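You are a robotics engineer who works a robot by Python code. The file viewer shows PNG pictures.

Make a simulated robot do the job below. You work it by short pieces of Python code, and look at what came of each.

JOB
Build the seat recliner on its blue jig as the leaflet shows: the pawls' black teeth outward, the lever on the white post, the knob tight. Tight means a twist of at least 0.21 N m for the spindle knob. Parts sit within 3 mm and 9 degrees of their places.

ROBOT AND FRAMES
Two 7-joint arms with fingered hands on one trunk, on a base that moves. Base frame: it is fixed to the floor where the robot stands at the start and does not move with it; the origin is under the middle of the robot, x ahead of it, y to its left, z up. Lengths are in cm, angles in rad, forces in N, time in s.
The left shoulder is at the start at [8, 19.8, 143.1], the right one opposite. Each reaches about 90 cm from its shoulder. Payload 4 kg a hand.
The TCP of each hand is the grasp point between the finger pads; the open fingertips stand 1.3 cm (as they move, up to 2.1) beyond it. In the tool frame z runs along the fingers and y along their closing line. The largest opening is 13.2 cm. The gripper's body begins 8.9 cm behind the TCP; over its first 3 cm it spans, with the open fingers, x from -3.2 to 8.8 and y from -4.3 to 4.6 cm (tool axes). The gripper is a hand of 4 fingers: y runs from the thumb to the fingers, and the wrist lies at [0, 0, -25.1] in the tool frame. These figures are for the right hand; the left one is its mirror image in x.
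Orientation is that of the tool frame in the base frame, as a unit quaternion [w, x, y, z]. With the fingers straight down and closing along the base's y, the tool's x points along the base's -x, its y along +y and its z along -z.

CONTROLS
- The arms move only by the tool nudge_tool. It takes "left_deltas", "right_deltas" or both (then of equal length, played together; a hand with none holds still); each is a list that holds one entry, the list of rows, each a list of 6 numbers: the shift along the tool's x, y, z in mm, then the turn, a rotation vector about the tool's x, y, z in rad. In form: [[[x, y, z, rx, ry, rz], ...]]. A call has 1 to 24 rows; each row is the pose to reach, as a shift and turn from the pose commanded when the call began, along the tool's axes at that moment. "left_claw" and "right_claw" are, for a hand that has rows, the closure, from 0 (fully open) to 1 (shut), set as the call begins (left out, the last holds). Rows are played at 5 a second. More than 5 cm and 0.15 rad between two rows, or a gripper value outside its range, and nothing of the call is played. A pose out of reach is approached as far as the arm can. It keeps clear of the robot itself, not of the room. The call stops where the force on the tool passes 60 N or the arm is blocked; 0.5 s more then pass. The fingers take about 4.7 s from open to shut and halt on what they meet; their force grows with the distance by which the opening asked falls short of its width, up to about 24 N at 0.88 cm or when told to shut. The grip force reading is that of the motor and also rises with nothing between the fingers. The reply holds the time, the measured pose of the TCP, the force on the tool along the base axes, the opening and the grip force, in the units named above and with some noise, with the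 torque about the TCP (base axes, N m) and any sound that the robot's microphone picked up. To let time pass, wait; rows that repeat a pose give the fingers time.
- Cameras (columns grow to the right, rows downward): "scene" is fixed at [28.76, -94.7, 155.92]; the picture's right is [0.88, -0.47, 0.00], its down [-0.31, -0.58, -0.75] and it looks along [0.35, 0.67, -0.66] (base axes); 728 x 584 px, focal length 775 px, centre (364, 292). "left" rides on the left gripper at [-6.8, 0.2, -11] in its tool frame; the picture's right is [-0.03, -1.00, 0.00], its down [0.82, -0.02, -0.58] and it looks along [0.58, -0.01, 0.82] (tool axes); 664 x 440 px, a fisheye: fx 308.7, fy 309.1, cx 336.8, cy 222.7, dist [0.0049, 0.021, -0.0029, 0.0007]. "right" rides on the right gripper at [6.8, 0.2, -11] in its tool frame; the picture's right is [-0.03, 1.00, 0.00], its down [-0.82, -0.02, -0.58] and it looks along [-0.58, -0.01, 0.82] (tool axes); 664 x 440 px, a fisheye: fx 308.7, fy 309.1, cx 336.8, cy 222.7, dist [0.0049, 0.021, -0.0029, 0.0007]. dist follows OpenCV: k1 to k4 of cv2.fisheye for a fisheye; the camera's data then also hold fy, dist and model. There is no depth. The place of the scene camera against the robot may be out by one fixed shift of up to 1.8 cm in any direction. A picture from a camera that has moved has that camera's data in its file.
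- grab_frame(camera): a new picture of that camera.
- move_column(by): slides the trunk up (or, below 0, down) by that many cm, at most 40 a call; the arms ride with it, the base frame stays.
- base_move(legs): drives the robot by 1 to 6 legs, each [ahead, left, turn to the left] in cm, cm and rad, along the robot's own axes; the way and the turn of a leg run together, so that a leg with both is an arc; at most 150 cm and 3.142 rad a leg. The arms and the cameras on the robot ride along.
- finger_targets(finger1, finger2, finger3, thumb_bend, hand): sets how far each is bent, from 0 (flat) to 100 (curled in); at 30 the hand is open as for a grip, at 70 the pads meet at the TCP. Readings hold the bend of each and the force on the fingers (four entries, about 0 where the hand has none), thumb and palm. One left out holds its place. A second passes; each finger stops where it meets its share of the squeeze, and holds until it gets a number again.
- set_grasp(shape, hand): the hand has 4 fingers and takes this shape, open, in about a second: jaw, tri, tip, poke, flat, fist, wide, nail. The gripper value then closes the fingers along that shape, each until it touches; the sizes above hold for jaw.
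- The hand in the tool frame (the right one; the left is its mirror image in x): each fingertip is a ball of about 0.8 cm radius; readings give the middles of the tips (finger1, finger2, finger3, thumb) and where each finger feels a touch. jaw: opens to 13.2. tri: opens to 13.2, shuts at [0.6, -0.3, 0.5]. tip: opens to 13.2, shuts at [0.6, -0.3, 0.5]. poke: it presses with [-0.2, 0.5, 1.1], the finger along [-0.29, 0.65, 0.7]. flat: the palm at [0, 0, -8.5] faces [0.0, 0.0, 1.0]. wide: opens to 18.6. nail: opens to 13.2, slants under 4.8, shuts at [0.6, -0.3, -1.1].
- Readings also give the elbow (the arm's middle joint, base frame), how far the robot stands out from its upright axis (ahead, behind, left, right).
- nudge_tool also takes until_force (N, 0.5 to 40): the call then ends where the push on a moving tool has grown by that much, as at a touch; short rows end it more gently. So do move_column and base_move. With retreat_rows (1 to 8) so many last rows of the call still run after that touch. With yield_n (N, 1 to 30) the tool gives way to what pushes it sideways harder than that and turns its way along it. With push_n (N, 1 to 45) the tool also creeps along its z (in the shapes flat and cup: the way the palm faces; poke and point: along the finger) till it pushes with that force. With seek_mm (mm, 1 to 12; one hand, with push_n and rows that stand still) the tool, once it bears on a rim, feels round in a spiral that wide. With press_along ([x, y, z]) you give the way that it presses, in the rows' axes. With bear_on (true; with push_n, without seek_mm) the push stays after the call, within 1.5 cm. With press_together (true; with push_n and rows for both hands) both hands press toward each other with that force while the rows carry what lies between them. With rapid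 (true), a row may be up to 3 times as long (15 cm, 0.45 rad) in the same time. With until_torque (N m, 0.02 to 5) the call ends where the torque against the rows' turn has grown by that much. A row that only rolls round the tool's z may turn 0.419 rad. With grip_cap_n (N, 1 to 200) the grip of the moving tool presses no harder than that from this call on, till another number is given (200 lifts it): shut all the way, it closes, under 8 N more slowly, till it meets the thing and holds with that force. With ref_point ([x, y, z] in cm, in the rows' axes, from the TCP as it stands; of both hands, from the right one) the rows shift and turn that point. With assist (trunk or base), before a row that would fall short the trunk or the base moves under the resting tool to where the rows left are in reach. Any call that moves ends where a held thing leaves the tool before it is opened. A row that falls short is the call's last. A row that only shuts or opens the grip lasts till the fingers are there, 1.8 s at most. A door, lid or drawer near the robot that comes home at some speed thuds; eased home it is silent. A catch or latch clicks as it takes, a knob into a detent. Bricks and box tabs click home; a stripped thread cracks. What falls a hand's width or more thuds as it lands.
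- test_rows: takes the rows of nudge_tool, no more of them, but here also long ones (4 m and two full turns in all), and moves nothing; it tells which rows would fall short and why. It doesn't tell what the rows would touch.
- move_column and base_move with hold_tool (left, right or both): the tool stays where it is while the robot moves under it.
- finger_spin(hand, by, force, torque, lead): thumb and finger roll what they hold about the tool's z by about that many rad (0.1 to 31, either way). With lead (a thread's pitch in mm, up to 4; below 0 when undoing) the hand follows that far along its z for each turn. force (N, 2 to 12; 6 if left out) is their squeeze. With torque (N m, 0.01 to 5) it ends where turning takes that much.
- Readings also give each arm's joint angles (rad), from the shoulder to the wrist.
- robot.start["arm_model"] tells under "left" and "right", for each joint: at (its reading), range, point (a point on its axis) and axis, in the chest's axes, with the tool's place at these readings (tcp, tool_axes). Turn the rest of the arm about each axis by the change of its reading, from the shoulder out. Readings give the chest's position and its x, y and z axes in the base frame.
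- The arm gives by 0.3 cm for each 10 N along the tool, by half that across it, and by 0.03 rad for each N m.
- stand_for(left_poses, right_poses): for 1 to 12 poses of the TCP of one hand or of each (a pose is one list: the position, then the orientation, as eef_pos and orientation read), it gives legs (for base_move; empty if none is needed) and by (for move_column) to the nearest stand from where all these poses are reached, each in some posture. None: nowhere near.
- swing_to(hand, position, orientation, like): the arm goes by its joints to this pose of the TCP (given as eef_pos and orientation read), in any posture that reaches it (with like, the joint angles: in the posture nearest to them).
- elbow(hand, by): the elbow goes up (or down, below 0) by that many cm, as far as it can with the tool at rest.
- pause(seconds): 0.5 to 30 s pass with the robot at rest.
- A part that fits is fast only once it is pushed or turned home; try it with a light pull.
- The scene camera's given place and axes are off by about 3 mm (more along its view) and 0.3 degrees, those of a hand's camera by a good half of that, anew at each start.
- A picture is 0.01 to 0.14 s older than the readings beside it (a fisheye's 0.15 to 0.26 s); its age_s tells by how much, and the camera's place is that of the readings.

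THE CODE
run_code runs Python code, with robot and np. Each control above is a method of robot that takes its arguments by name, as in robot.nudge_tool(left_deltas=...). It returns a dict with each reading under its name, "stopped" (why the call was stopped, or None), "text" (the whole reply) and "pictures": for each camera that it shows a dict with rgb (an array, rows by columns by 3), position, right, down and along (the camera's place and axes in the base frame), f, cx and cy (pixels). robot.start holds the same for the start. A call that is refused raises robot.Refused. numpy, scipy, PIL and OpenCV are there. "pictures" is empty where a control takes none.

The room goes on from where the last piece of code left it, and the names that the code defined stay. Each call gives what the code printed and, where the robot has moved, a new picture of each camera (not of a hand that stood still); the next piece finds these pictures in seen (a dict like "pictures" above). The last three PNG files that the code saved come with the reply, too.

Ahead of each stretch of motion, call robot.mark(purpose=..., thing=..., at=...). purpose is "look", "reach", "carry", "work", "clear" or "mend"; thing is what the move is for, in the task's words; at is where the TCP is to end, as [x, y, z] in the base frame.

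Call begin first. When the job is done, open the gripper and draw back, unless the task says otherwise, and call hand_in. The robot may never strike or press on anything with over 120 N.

Request:
begin()

```text
The code runs in /workdir/runs/start0.
time_s: 0.0
left_eef_pos: [52.89, -1.93, 98.58]
left_orientation: [-0.001, 0.0, 1.0, 0.001]
left_force: [0.6, -0.6, 0.1]
left_moment: [0.0, 0.01, -0.02]
left_width: 13.18
left_gripper_force: 0.0
left_shape: jaw
left_bend: [30.0, 30.0, 30.0, 30.0]
left_finger forces: [0.0, 0.0, 0.0, 0.0, 0.0, 0.1]
left_fingertips: [[-1.82, 7.44, 0.56], [1.79, 7.42, 0.56], [1.84, -7.42, 0.56], [-1.81, -7.39, 0.39]]
left_joint angles: [-0.45, 0.503, 0.054, 1.393, 2.124, 2.541, -2.138]
left_elbow: [26.21, 11.11, 116.21]
right_eef_pos: [26.54, -37.51, 98.64]
right_orientation: [0.0, 0.0, 1.0, 0.001]
right_force: [0.5, 0.8, 0.6]
right_moment: [0.0, 0.03, 0.0]
right_width: 13.18
right_gripper_force: 0.0
right_shape: jaw
right_bend: [30.0, 30.0, 30.0, 30.0]
right_finger forces: [0.0, 0.0, 0.0, 0.0, 0.1, 0.1]
right_fingertips: [[1.74, 7.39, 0.58], [-1.89, 7.44, 0.56], [-1.82, -7.37, 0.47], [1.81, -7.35, 0.55]]
right_joint angles: [0.763, -0.689, 0.894, 1.798, 2.019, 2.67, -0.314]
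right_elbow: [5.09, -17.31, 114.34]
trunk travel left (down, up): [-84.0, 0.0]
robot x, y, heading: [-0.21, -0.26, -0.006]
stands out: [62.4, 27.5, 28.7, 45.7]
chest position: [0.33, -0.12, 143.09]
chest axes: [[1.0, 0.0, -0.0017], [0.0, 1.0, 0.0009], [0.0017, -0.0009, 1.0]]
at 0 s; pictures: scene, right, left
```

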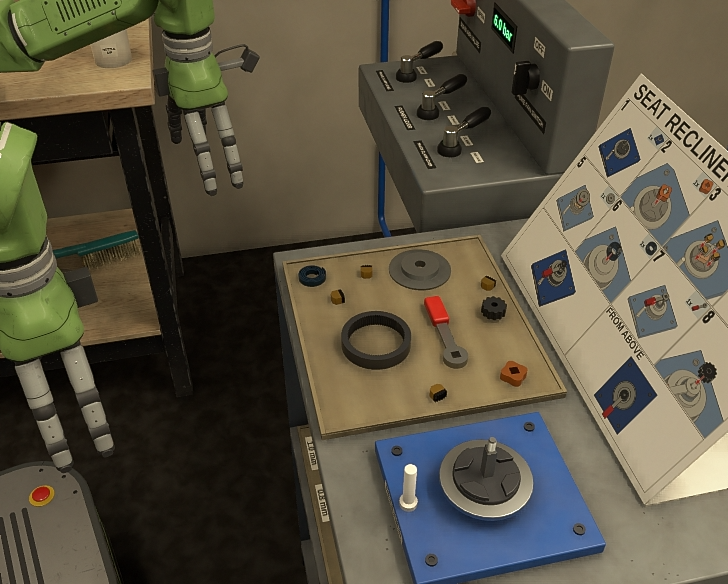

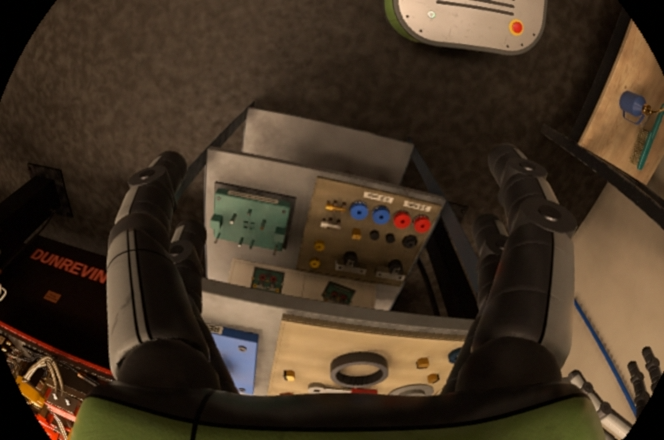

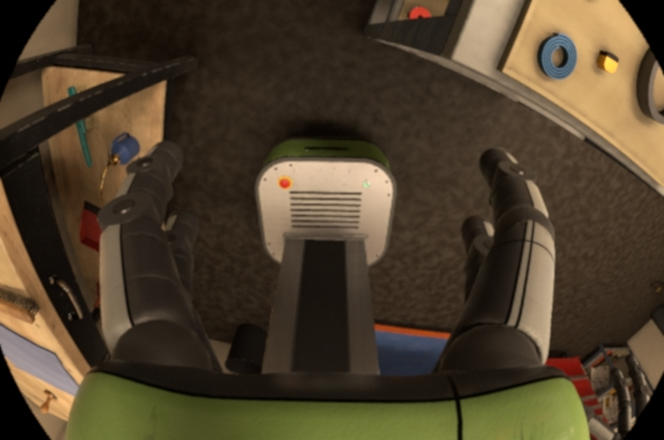

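```python
import cv2, os
from PIL import Image
print(os.getcwd())
S=robot.start
print(S.keys())
for k,p in S['pictures'].items():
    print(k,{a:b for a,b in p.items() if a!='rgb'})
print(S['arm_model'])
def crop(img,x0,y0,x1,y1,s,name):
    im=Image.fromarray(np.asarray(img).astype(np.uint8)).crop((x0,y0,x1,y1)).resize((int((x1-x0)*s),int((y1-y0)*s)),Image.BICUBIC)
    im.save(name)
ims=[robot.grab_frame(camera='scene') for i in range(12)]
print(ims[0].keys(), ims[0]['text'])
sc=np.mean([i['pictures']['scene']['rgb'].astype(float) for i in ims],0)
crop(sc,490,60,728,320,5,'a.png')
crop(sc,490,250,728,510,5,'b.png')
crop(sc,270,220,620,584,3.5,'c.png')
```

```text
/workdir/runs/start0
dict_keys(['stopped', 'text', 'time_s', 'left_eef_pos', 'left_orientation', 'left_force', 'left_moment', 'left_width', 'left_gripper_force', 'left_shape', 'left_bend', 'left_finger forces', 'left_fingertips', 'left_joint angles', 'left_elbow', 'right_eef_pos', 'right_orientation', 'right_force', 'right_moment', 'right_width', 'right_gripper_force', 'right_shape', 'right_bend', 'right_finger forces', 'right_fingertips', 'right_joint angles', 'right_elbow', 'trunk travel left (down, up)', 'robot x, y, heading', 'stands out', 'chest position', 'chest axes', 'pictures', 'arm_model'])
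scene {'position': array([ 28.76, -94.7 , 155.92]), 'right': array([ 0.8848, -0.466 ,  0.    ]), 'down': array([-0.3061, -0.5811, -0.7541]), 'along': array([ 0.3514,  0.6672, -0.6568]), 'f': 774.9, 'cx': 364.0, 'cy': 292.0, 'age_s': 0.047}
right {'position': array([ 19.85, -37.3 , 109.6 ]), 'right': array([0.0256, 0.9997, 0.0011]), 'down': array([ 0.8172, -0.0215,  0.576 ]), 'along': array([ 0.5758, -0.0139, -0.8175]), 'f': 308.7, 'cx': 336.8, 'cy': 222.7, 'fy': 309.1, 'dist': array([ 0.0049,  0.021 , -0.0029,  0.0007]), 'model': 'fisheye', 'age_s': 0.186}
left {'position': array([ 59.95,  -1.78, 109.66]), 'right': array([ 0.0245, -0.9997, -0.0012]), 'down': array([-0.8161, -0.0207,  0.5775]), 'along': array([-0.5774, -0.0132, -0.8164]), 'f': 308.7, 'cx': 336.8, 'cy': 222.7, 'fy': 309.1, 'dist': array([ 0.0049,  0.021 , -0.0029,  0.0007]), 'model': 'fisheye', 'age_s': 0.195}
{'left': {'at': [-0.45012, 0.50231, 0.05393, 1.39277, 2.12459, 2.54137, -2.13768], 'range': [[-1.8675, 1.8675], [-1.15192, 2.16421], [-0.45379, 1.65806], [0.03491, 2.56563], [-2.86234, 2.86234], [-2.86234, 2.86234], [-3.00197, 3.00197]], 'point': [[7.74, 19.89, 10.01], [7.76, 19.88, 0.01], [15.06, 16.35, -14.7], [25.82, 11.15, -27.03], [35.19, 6.62, -26.76], [52.54, -1.76, -19.06], [52.56, -1.76, -26.06]], 'axis': [[-0.0017, 0.0009, 1.0], [-0.435, -0.9004, 0.0001], [-0.435, -0.9004, 0.0001], [-0.435, -0.9004, 0.0001], [-0.8362, 0.404, -0.371], [-0.4661, 0.731, 0.4984], [-0.0024, 0.0009, 1.0]], 'slides': [False, False, False, False, False, False, False], 'tcp': [52.6, -1.78, -44.2], 'tool_axes': [[-1.0, 0.0001, -0.0024], [0.0001, 1.0, -0.0009], [0.0024, -0.0009, -1.0]]}, 'right': {'at': [0.76201, -0.68853, 0.89361, 1.79769, 2.019, 2.67018, -0.31398], 'range': [[-1.8675, 1.8675], [-1.15192, 2.16421], [-0.45379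, 1.65806], [0.03491, 2.56563], [-2.86234, 2.86234], [-2.86234, 2.86234], [-3.00197, 3.00197]], 'point': [[7.74, -19.62, 10.05], [7.76, -19.63, 0.04], [0.06, -12.27, -12.94], [5.11, -17.08, -28.64], [12.62, -24.24, -27.81], [26.23, -37.24, -19.09], [26.25, -37.25, -26.09]], 'axis': [[0.0017, -0.0009, -1.0], [-0.6904, -0.7234, -0.0005], [-0.6904, -0.7234, -0.0005], [-0.6904, -0.7234, -0.0005], [0.6563, -0.6267, 0.4202], [0.8248, -0.2681, -0.4978], [0.0025, -0.0009, -1.0]], 'slides': [False, False, False, False, False, False, False], 'tcp': [26.3, -37.27, -44.22], 'tool_axes': [[-1.0, 0.0002, -0.0025], [0.0002, 1.0, -0.0009], [0.0025, -0.0009, -1.0]]}}
dict_keys(['stopped', 'text', 'taken', 'pictures']) taken
at 0 s; pictures: a.png, b.png, c.png
```

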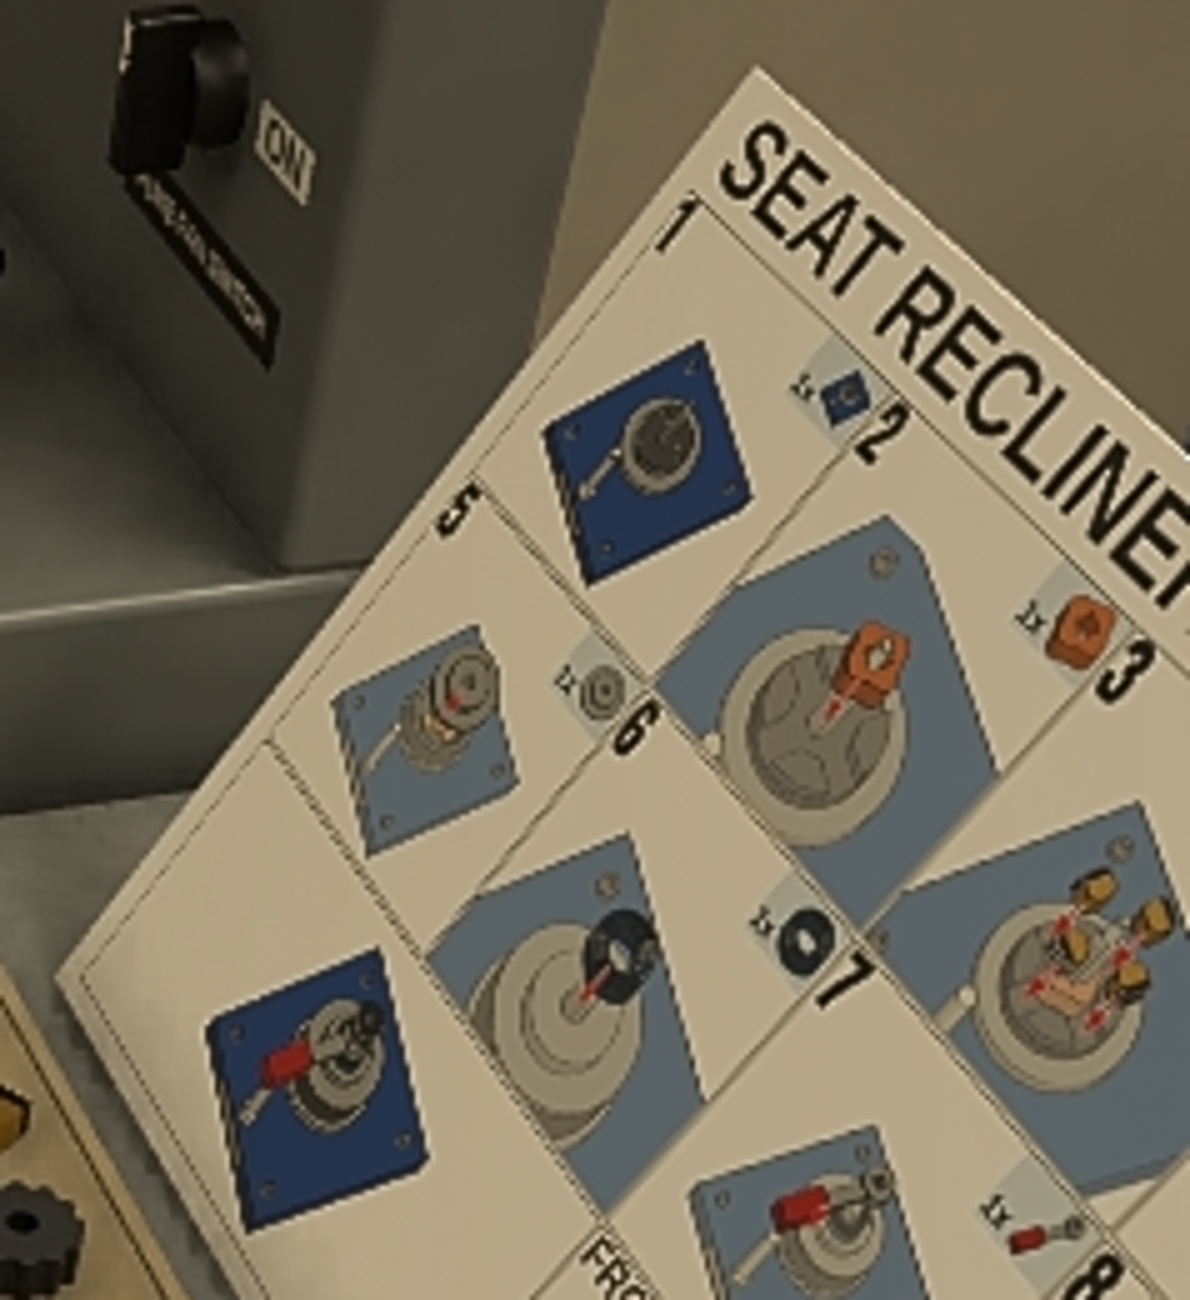

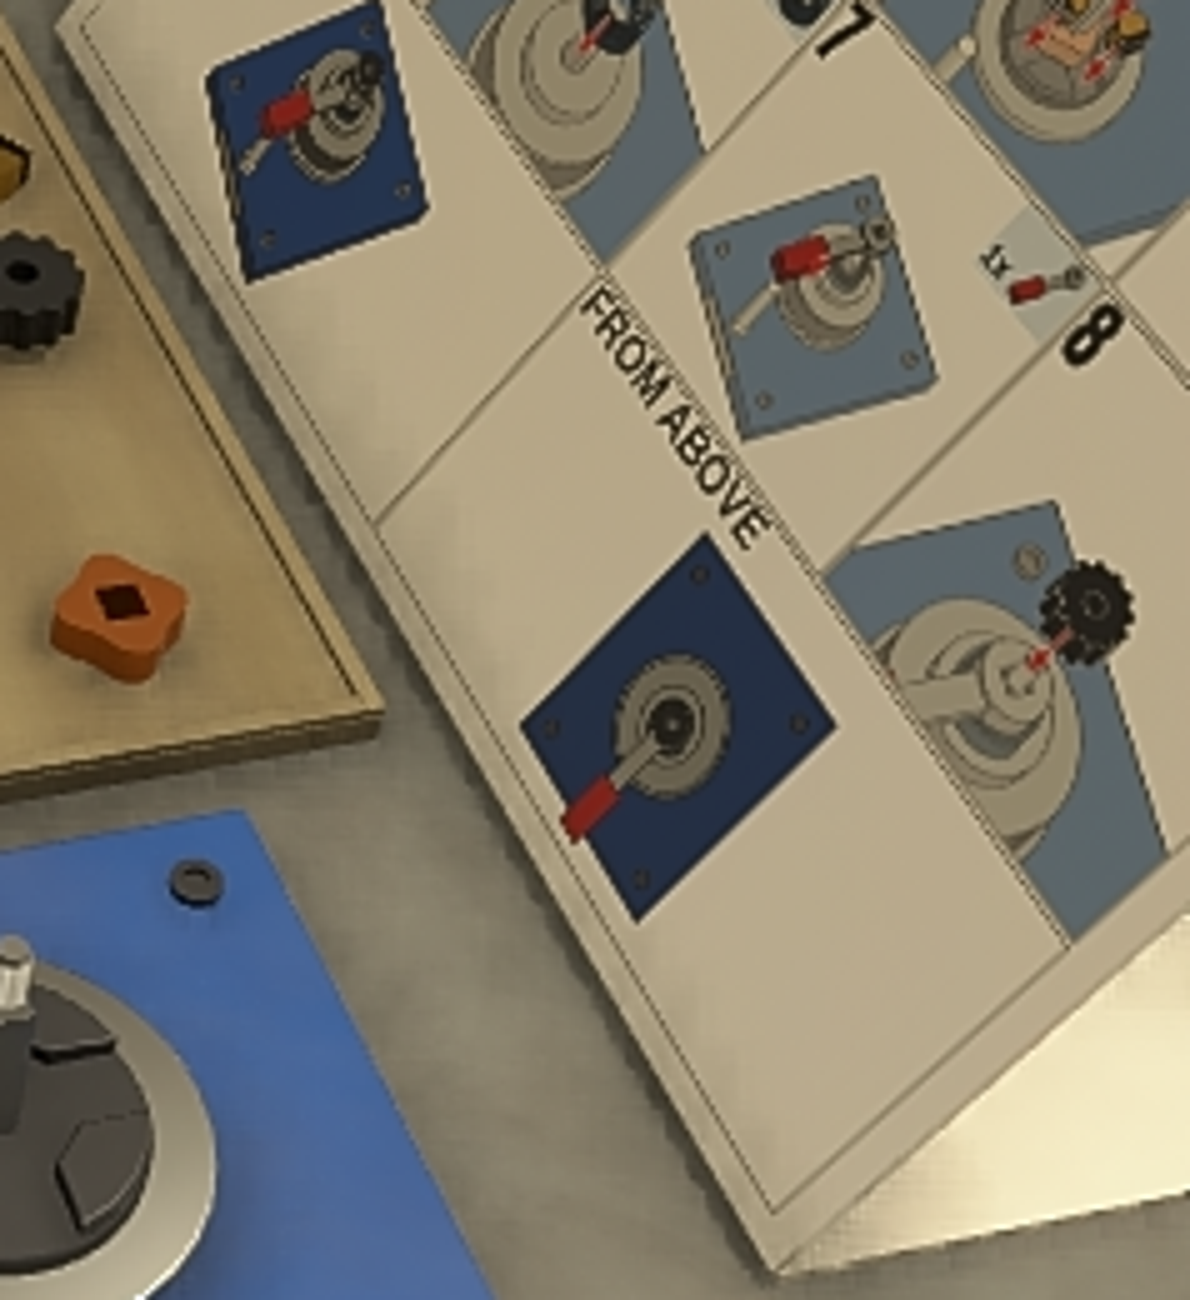

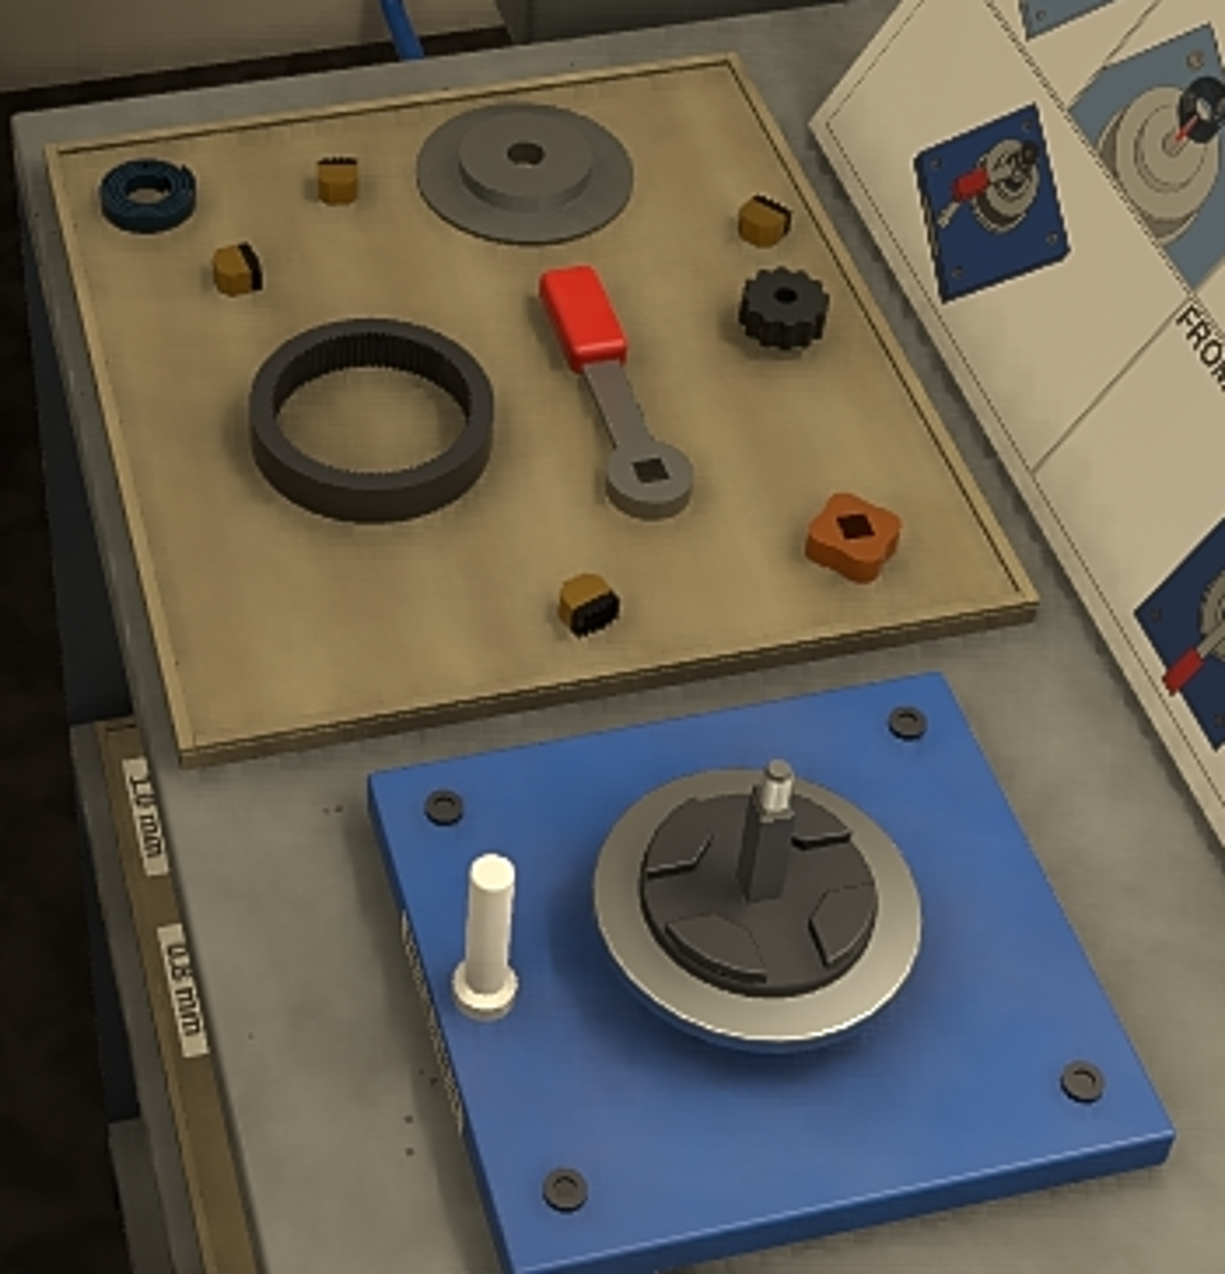

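```python
from scipy.spatial.transform import Rotation as Rot
from scipy.optimize import least_squares
def grab(cam,n=8):
    fr=[robot.grab_frame(camera=cam)['pictures'][cam] for i in range(n)]
    p=dict(fr[-1]); p['rgb']=np.mean([f['rgb'].astype(float) for f in fr],0)
    for k in ['position','right','down','along']:
        p[k]=np.mean([f[k] for f in fr],0)
    return p
def proj(p,X):
    X=np.asarray(X,float); d=X-p['position']
    x=d@p['right']; y=d@p['down']; z=d@p['along']
    if p.get('model')=='fisheye':
        r=np.hypot(x,y); th=np.arctan2(r,z); k=p['dist']
        td=th*(1+k[0]*th**2+k[1]*th**4+k[2]*th**6+k[3]*th**8)
        s=td/np.maximum(r,1e-9)
        return np.stack([p['cx']+p['f']*x*s,p['cy']+p['fy']*y*s],-1)
    return np.stack([p['cx']+p['f']*x/z,p['cy']+p['f']*y/z],-1)
def ray(p,uv):
    uv=np.asarray(uv,float)
    if p.get('model')=='fisheye':
        a=(uv[...,0]-p['cx'])/p['f']; b=(uv[...,1]-p['cy'])/p['fy']; td=np.hypot(a,b); th=td.copy(); k=p['dist']
        for i in range(20): th=td/(1+k[0]*th**2+k[1]*th**4+k[2]*th**6+k[3]*th**8)
        s=np.sin(th)/np.maximum(td,1e-9); x=a*s;y=b*s;z=np.cos(th)
    else:
        x=(uv[...,0]-p['cx'])/p['f']; y=(uv[...,1]-p['cy'])/p['f']; z=np.ones_like(x)
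    d=x[...,None]*p['right']+y[...,None]*p['down']+z[...,None]*p['along']
    return d/np.linalg.norm(d,axis=-1,keepdims=True)
def onz(p,uv,z):
    d=ray(p,uv); t=(z-p['position'][2])/d[...,2]
    return p['position']+t[...,None]*d
def tri(obs):
    A=np.zeros((3,3));b=np.zeros(3)
    for p,uv in obs:
        d=ray(p,uv);M=np.eye(3)-np.outer(d,d);A+=M;b+=M@p['position']
    X=np.linalg.solve(A,b)
    return X,[np.round(proj(p,X)-uv,1) for p,uv in obs]
np.set_printoptions(precision=3,suppress=True,linewidth=150)
sc0=grab('scene',12); l0=grab('left',12); r0=grab('right',12)
from PIL import ImageDraw
def gcrop(p,x0,y0,x1,y1,s,name,step=10,gamma=1.0,pts=None,lines=None):
    img=p['rgb'] if isinstance(p,dict) else p
    img=255*(np.clip(img,0,255)/255.)**gamma
    im=Image.fromarray(img.astype(np.uint8)).crop((x0,y0,x1,y1)).resize((int((x1-x0)*s),int((y1-y0)*s)),Image.BICUBIC)
    d=ImageDraw.Draw(im)
    f=lambda q:((q[0]-x0+0.5)*s,(q[1]-y0+0.5)*s)
    if step:
        for x in range(-(-x0//step)*step,x1,step):
            X=f((x,0))[0]; d.line([X,0,X,8],fill=(0,255,0)); d.text((X+2,8),str(x),fill=(0,255,0))
        for y in range(-(-y0//step)*step,y1,step):
            Y=f((0,y))[1]; d.line([0,Y,8,Y],fill=(0,255,0)); d.text((10,Y-4),str(y),fill=(0,255,0))
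            for x in range(-(-x0//step)*step,x1,step):
                X=f((x,0))[0]; d.point([X,Y],fill=(0,255,0))
    for q in (pts if pts is not None else []):
        X,Y=f(q); d.ellipse([X-2,Y-2,X+2,Y+2],outline=(255,0,255))
    for L in (lines or []):
        d.line([f(q) for q in L],fill=(0,255,255))
    im.save(name)
gcrop(l0,480,0,664,140,6,'a.png')
gcrop(r0,190,290,480,410,5,'b.png')
gcrop(sc0,280,230,540,420,5,'c.png')
```

```text
at 0 s; pictures: a.png, b.png, c.png
```

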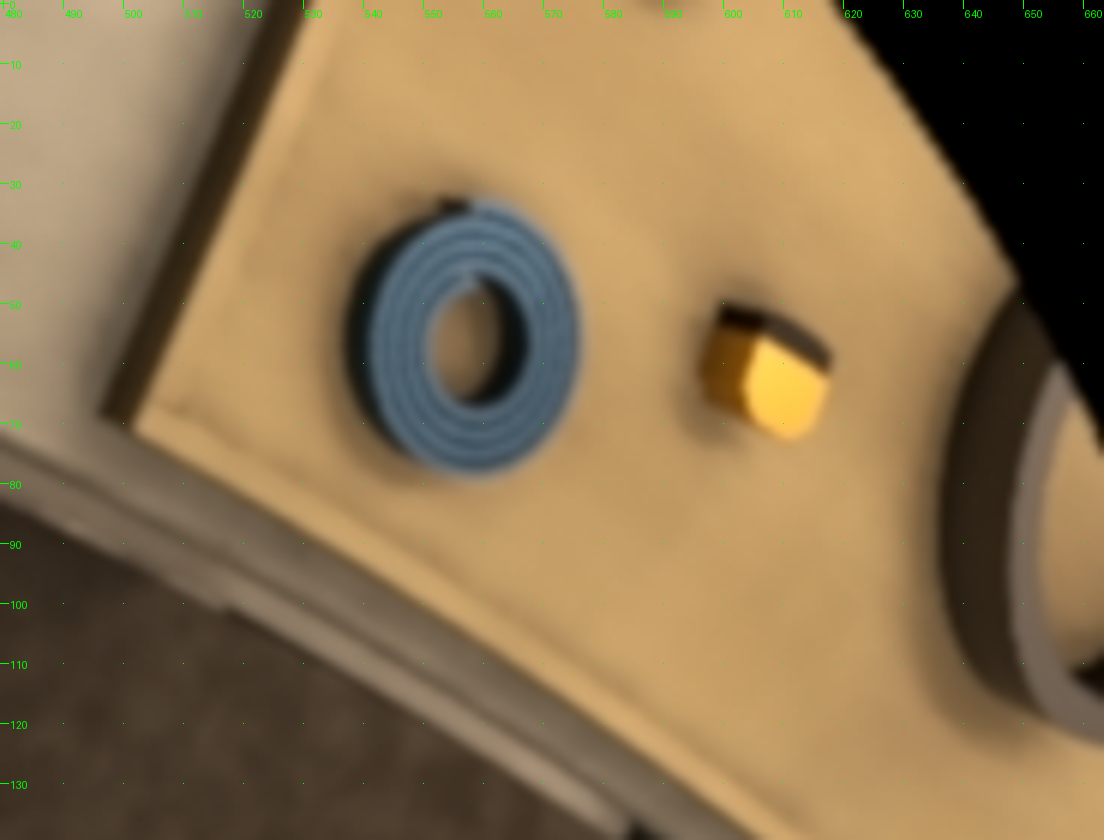

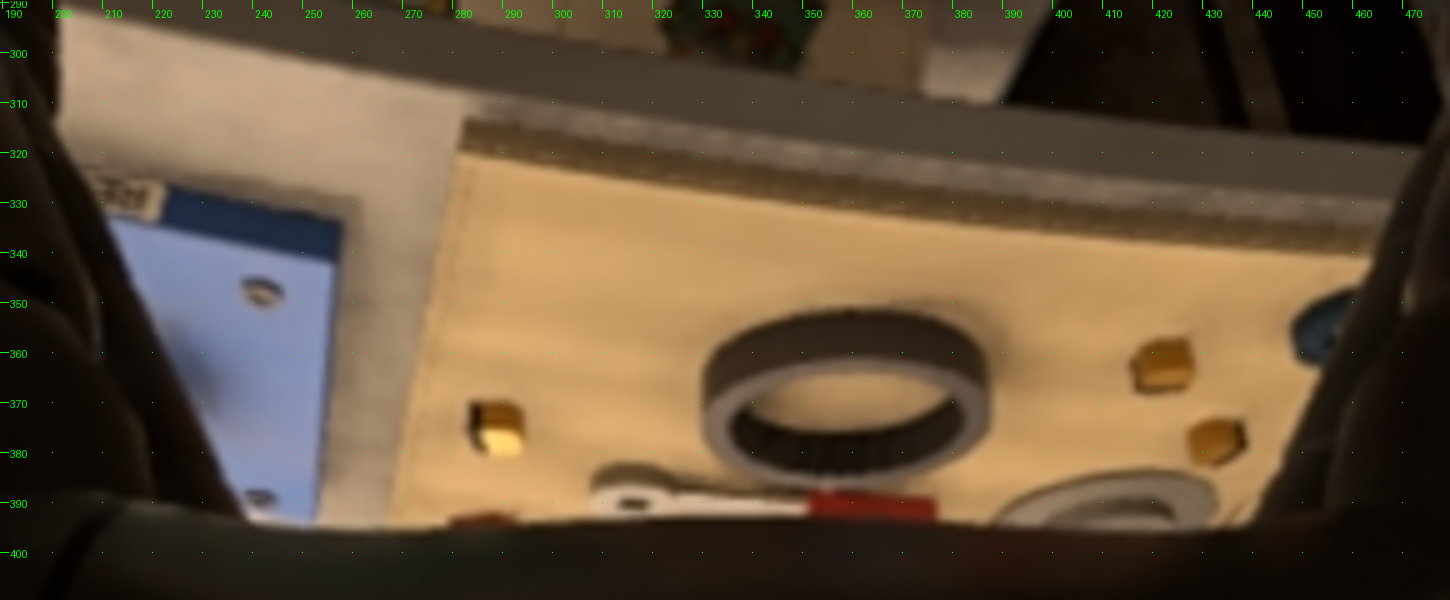

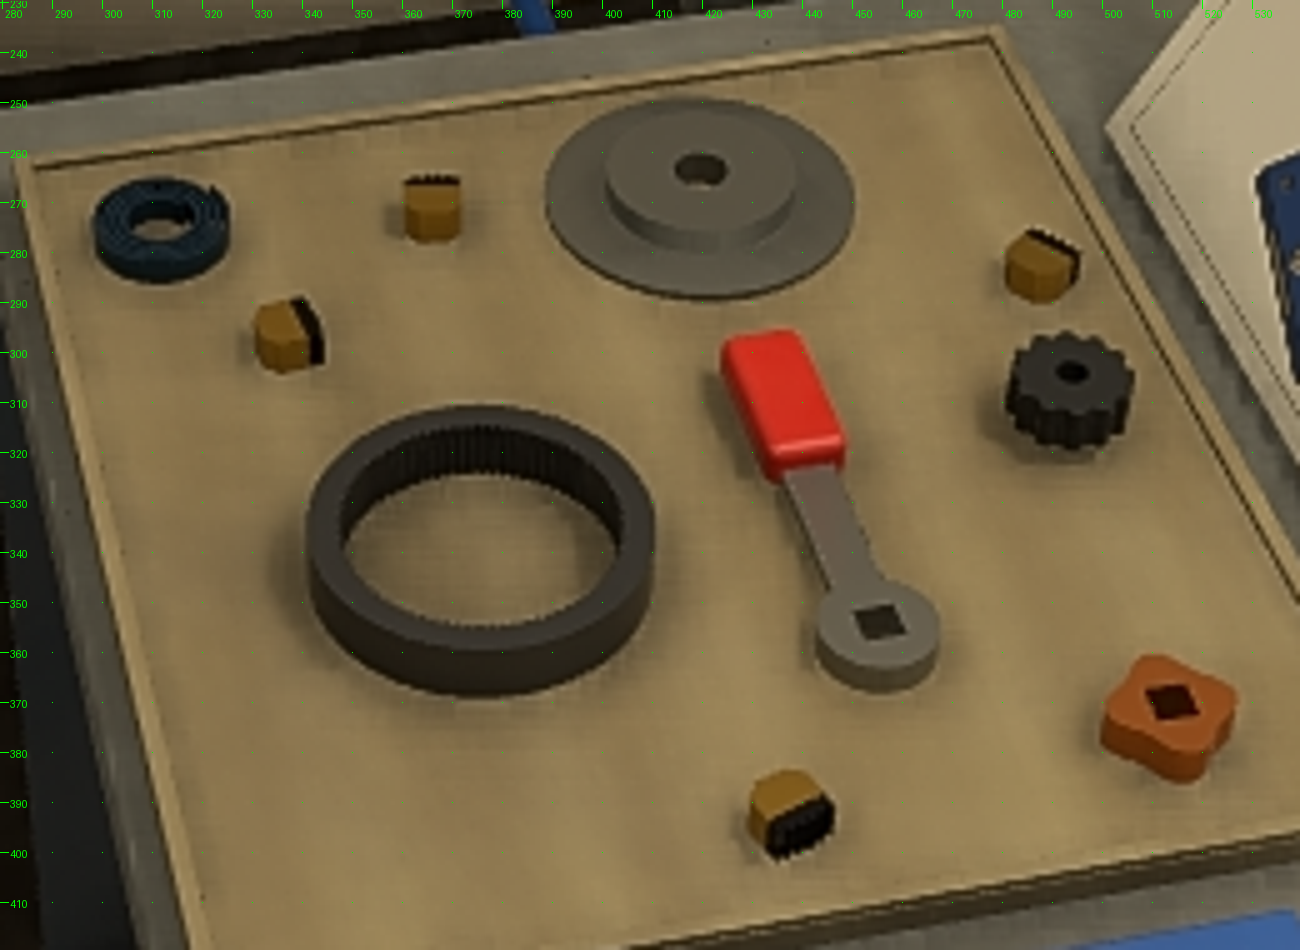

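```python
F={'spring':[(sc0,(311.7,272.2)),(l0,(559,56))],
'pawlA':[(sc0,(335.5,294)),(l0,(610.3,64)),(r0,(422,364.6))],
'corner':[(sc0,(282.7,261)),(l0,(501.8,71))],
'ring':[(sc0,(375.5,334.8)),(r0,(358.5,374))],
'leverhole':[(sc0,(455.6,353.8)),(r0,(316.5,390))],
'corner2':[(sc0,(321.6,434.5)),(r0,(281,320))],
'bolt':[(sc0,(396.5,449.5)),(r0,(241.7,348.3))],
'bolt2':[(sc0,(528.8,425.5)),(r0,(241.5,389.3))],
'jigc':[(sc0,(375,440.7)),(r0,(256.5,342.3))],
}
for k,v in F.items(): print(k,*tri(v))
print(tri(F['pawlA'][1:]))
def res(x):
    s=dict(sc0); s['position']=sc0['position']+x
    out=[]
    for k,v in F.items():
        ob=[(s if p is sc0 else p,uv) for p,uv in v]
        X,_=tri(ob)
        for p,uv in ob: out+=list(proj(p,X)-uv)
    return np.r_[out,x*0.3]
o=least_squares(res,np.zeros(3)); print(o.x,o.fun)
s1=dict(sc0); s1['position']=sc0['position']+o.x
for k,v in F.items(): print(k,*tri([(s1 if p is sc0 else p,uv) for p,uv in v]))
```

```text
spring [ 60.69  -18.757  88.064] [array([ 0.3, -0.1]), array([-0.3,  0.6])]
pawlA [ 61.483 -25.066  87.938] [array([2.1, 3.9]), array([1.8, 1.5]), array([3.9, 1.1])]
corner [ 58.389 -14.071  87.569] [array([ 0.6, -0.1]), array([-0.5,  1. ])]
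ring [ 61.849 -34.912  88.812] [array([-0. ,  3.7]), array([2. , 2.3])]
leverhole [ 69.271 -41.648  88.05 ] [array([-0.1,  3.6]), array([1.6, 2. ])]
corner2 [ 49.769 -44.584  87.501] [array([-0.7,  2.4]), array([1.3, 1.9])]
bolt [ 55.677 -50.872  88.318] [array([-0.9,  3.5]), array([1.6, 2.3])]
bolt2 [ 70.252 -54.867  88.224] [array([-0.5,  4.1]), array([1.5, 2.1])]
jigc [ 54.337 -48.526  88.019] [array([-0.8,  3.2]), array([1.5, 2.2])]
(array([ 61.658, -25.476,  87.464]), [array([ 1.4, -0.3]), array([ 0.5, -0.8])])
[ 0.34  -0.264 -1.256] [-0.079  0.045  0.063 -0.101  0.696  0.194  1.341  0.436  0.917 -0.742 -0.37   0.093  0.29  -0.556  0.002 -0.171 -0.104 -0.119  0.006 -0.178 -0.089
 -0.111  0.172 -0.632 -0.347 -0.503 -0.079  0.32   0.123  0.183 -0.06   0.443  0.147  0.209  0.004 -0.017 -0.025 -0.037  0.102 -0.079 -0.377]
spring [ 60.781 -19.461  87.2  ] [array([-0.1,  0. ]), array([ 0.1, -0.1])]
pawlA [ 61.588 -25.432  87.514] [array([0.7, 0.2]), array([1.3, 0.4]), array([ 0.9, -0.7])]
corner [ 58.461 -14.655  86.605] [array([-0.4,  0.1]), array([ 0.3, -0.6])]
ring [ 62.183 -35.179  88.224] [array([ 0. , -0.2]), array([-0.1, -0.1])]
leverhole [ 69.525 -41.967  87.54 ] [array([ 0. , -0.2]), array([-0.1, -0.1])]
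corner2 [ 50.193 -44.933  86.828] [array([ 0.2, -0.6]), array([-0.3, -0.5])]
bolt [ 56.012 -51.276  87.784] [array([-0.1,  0.3]), array([0.1, 0.2])]
bolt2 [ 70.435 -55.236  87.8  ] [array([-0.1,  0.4]), array([0.1, 0.2])]
jigc [ 54.7   -48.913  87.447] [array([ 0., -0.]), array([-0., -0.])]
at 0 s; pictures: none, as the robot has not moved
```

```python
SH=o.x.copy()
def topview(p,cx,cy,z,half,ppc,name=None,gamma=1.0,step=1,lines=None,pts=None):
    # picture right = +x, up = +y
    n=int(2*half*ppc)
    xs=cx-half+(np.arange(n)+.5)/ppc; ys=cy+half-(np.arange(n)+.5)/ppc
    X,Y=np.meshgrid(xs,ys); uv=proj(p,np.stack([X,Y,np.full_like(X,z)],-1)).astype(np.float32)
    img=cv2.remap(p['rgb'].astype(np.float32),uv[...,0],uv[...,1],cv2.INTER_CUBIC)
    img=255*(np.clip(img,0,255)/255.)**gamma
    im=Image.fromarray(img.astype(np.uint8)); d=ImageDraw.Draw(im)
    f=lambda q:((q[0]-cx+half)*ppc,(cy+half-q[1])*ppc)
    if step:
        for x in np.arange(np.ceil((cx-half)/step)*step,cx+half,step):
            d.text((f((x,0))[0]+1,0),'%g'%x,fill=(0,255,0))
            for y in np.arange(np.ceil((cy-half)/step)*step,cy+half,step):
                a,b=f((x,y)); d.line([a-2,b,a+2,b],fill=(0,255,0)); d.line([a,b-2,a,b+2],fill=(0,255,0))
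        for y in np.arange(np.ceil((cy-half)/step)*step,cy+half,step): d.text((0,f((0,y))[1]),'%g'%y,fill=(0,255,0))
    for L in (lines or []): d.line([f(q) for q in L],fill=(0,255,255))
    for q in (pts if pts is not None else []):
        a,b=f(q); d.ellipse([a-2,b-2,a+2,b+2],outline=(255,0,255))
    if name: im.save(name)
    return im
topview(s1,66,-42,87.45,33,18,'a.png',gamma=0.8,step=5)
gcrop(sc0,385,420,545,535,9,'b.png',gamma=0.7)
```

```text
at 0 s; pictures: a.png, b.png
```

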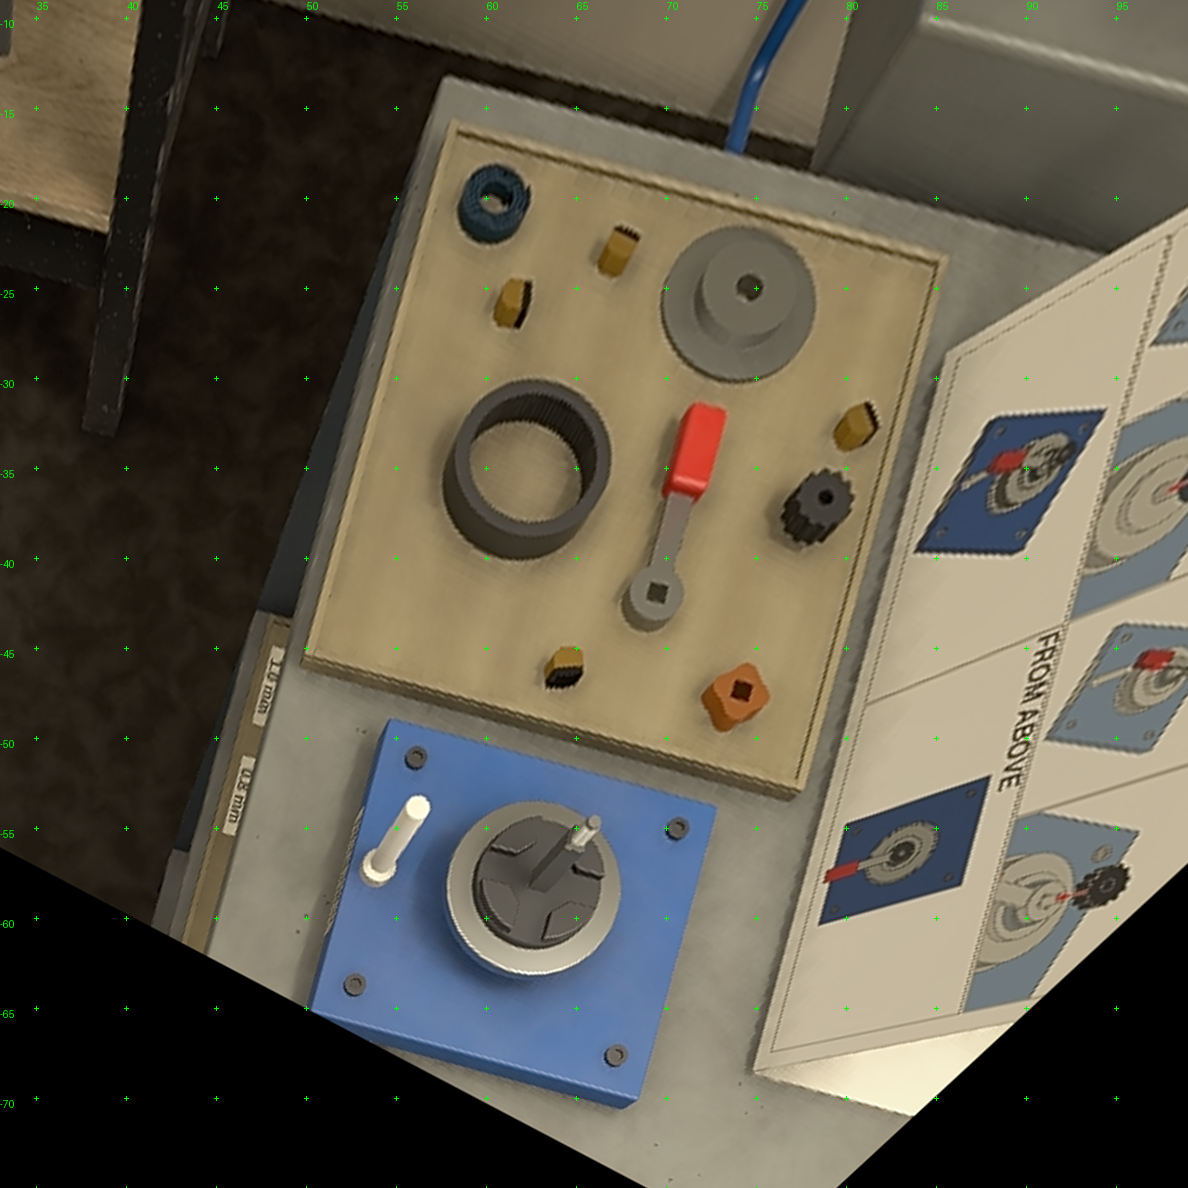

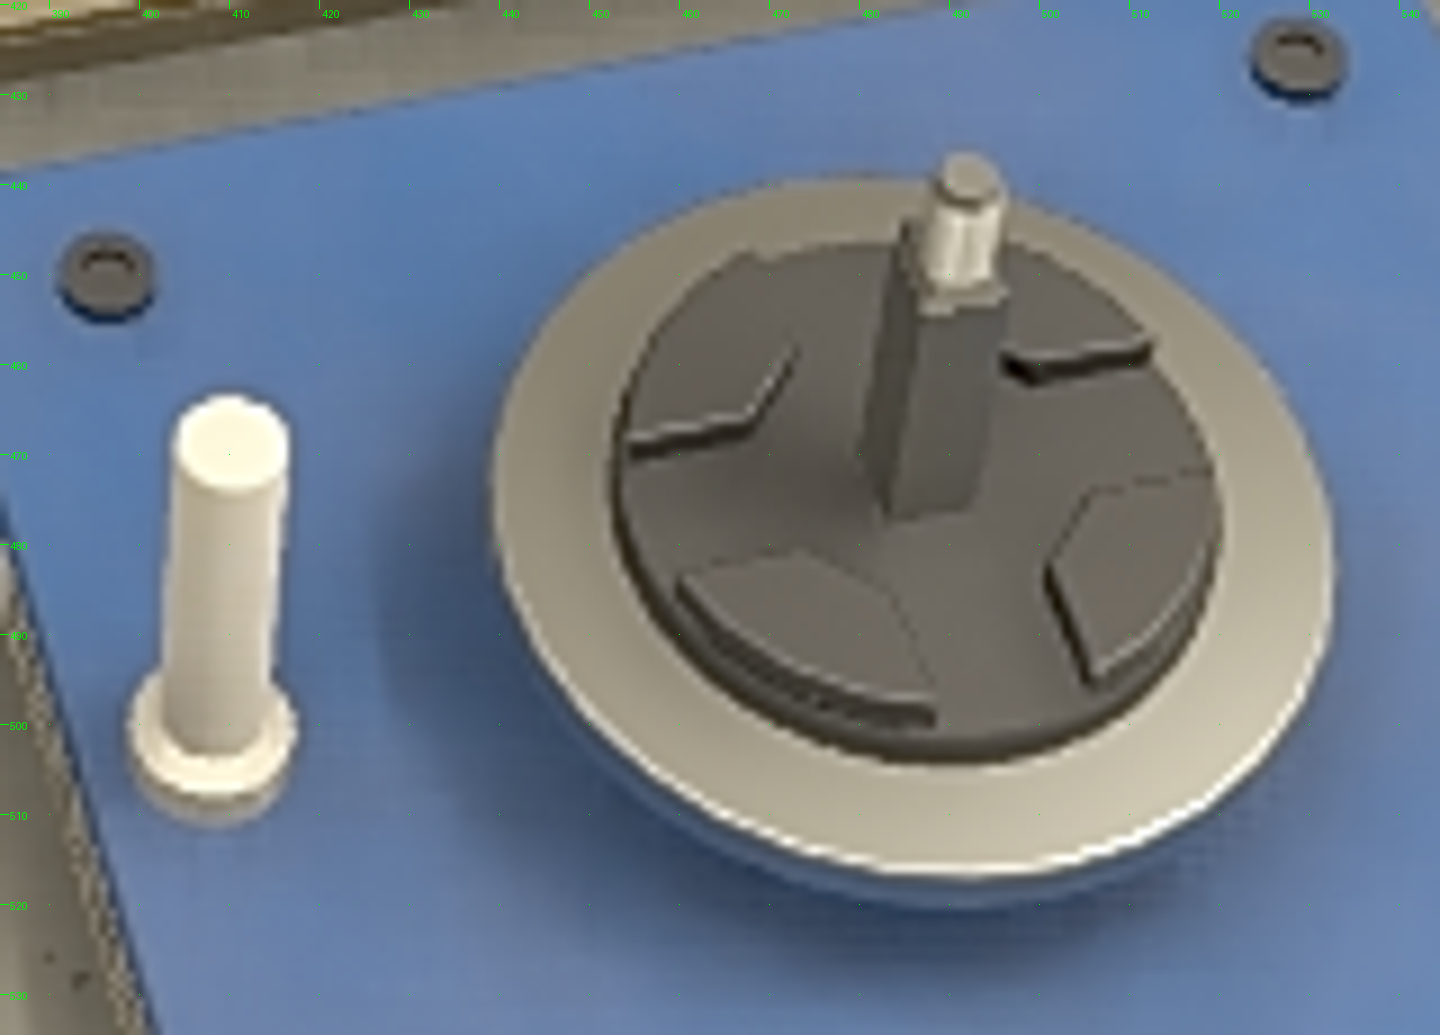

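```python
gcrop(r0,170,0,570,340,3.3,'a.png',step=20,gamma=0.6)
gcrop(sc0,0,230,400,584,3.2,'b.png',step=20,gamma=0.5)
gcrop(l0,0,0,664,440,2,'c.png',step=20,gamma=0.6)
A=onz(s1,(501,255),86.0);B=onz(s1,(645,505),86.0);u=(B-A)/np.linalg.norm(B-A)
d=ray(s1,(641,73));t=((A-s1['position'])@u)/(d@u);C=s1['position']+t*d
print(A,B,C,np.linalg.norm(C-A),np.linalg.norm(B-A))
```

```text
[ 86.886 -27.211  86.   ] [ 75.834 -68.066  86.   ] [101.48  -31.159 112.084] 30.148656014216872 42.32372154164075
at 0 s; pictures: a.png, b.png, c.png
```

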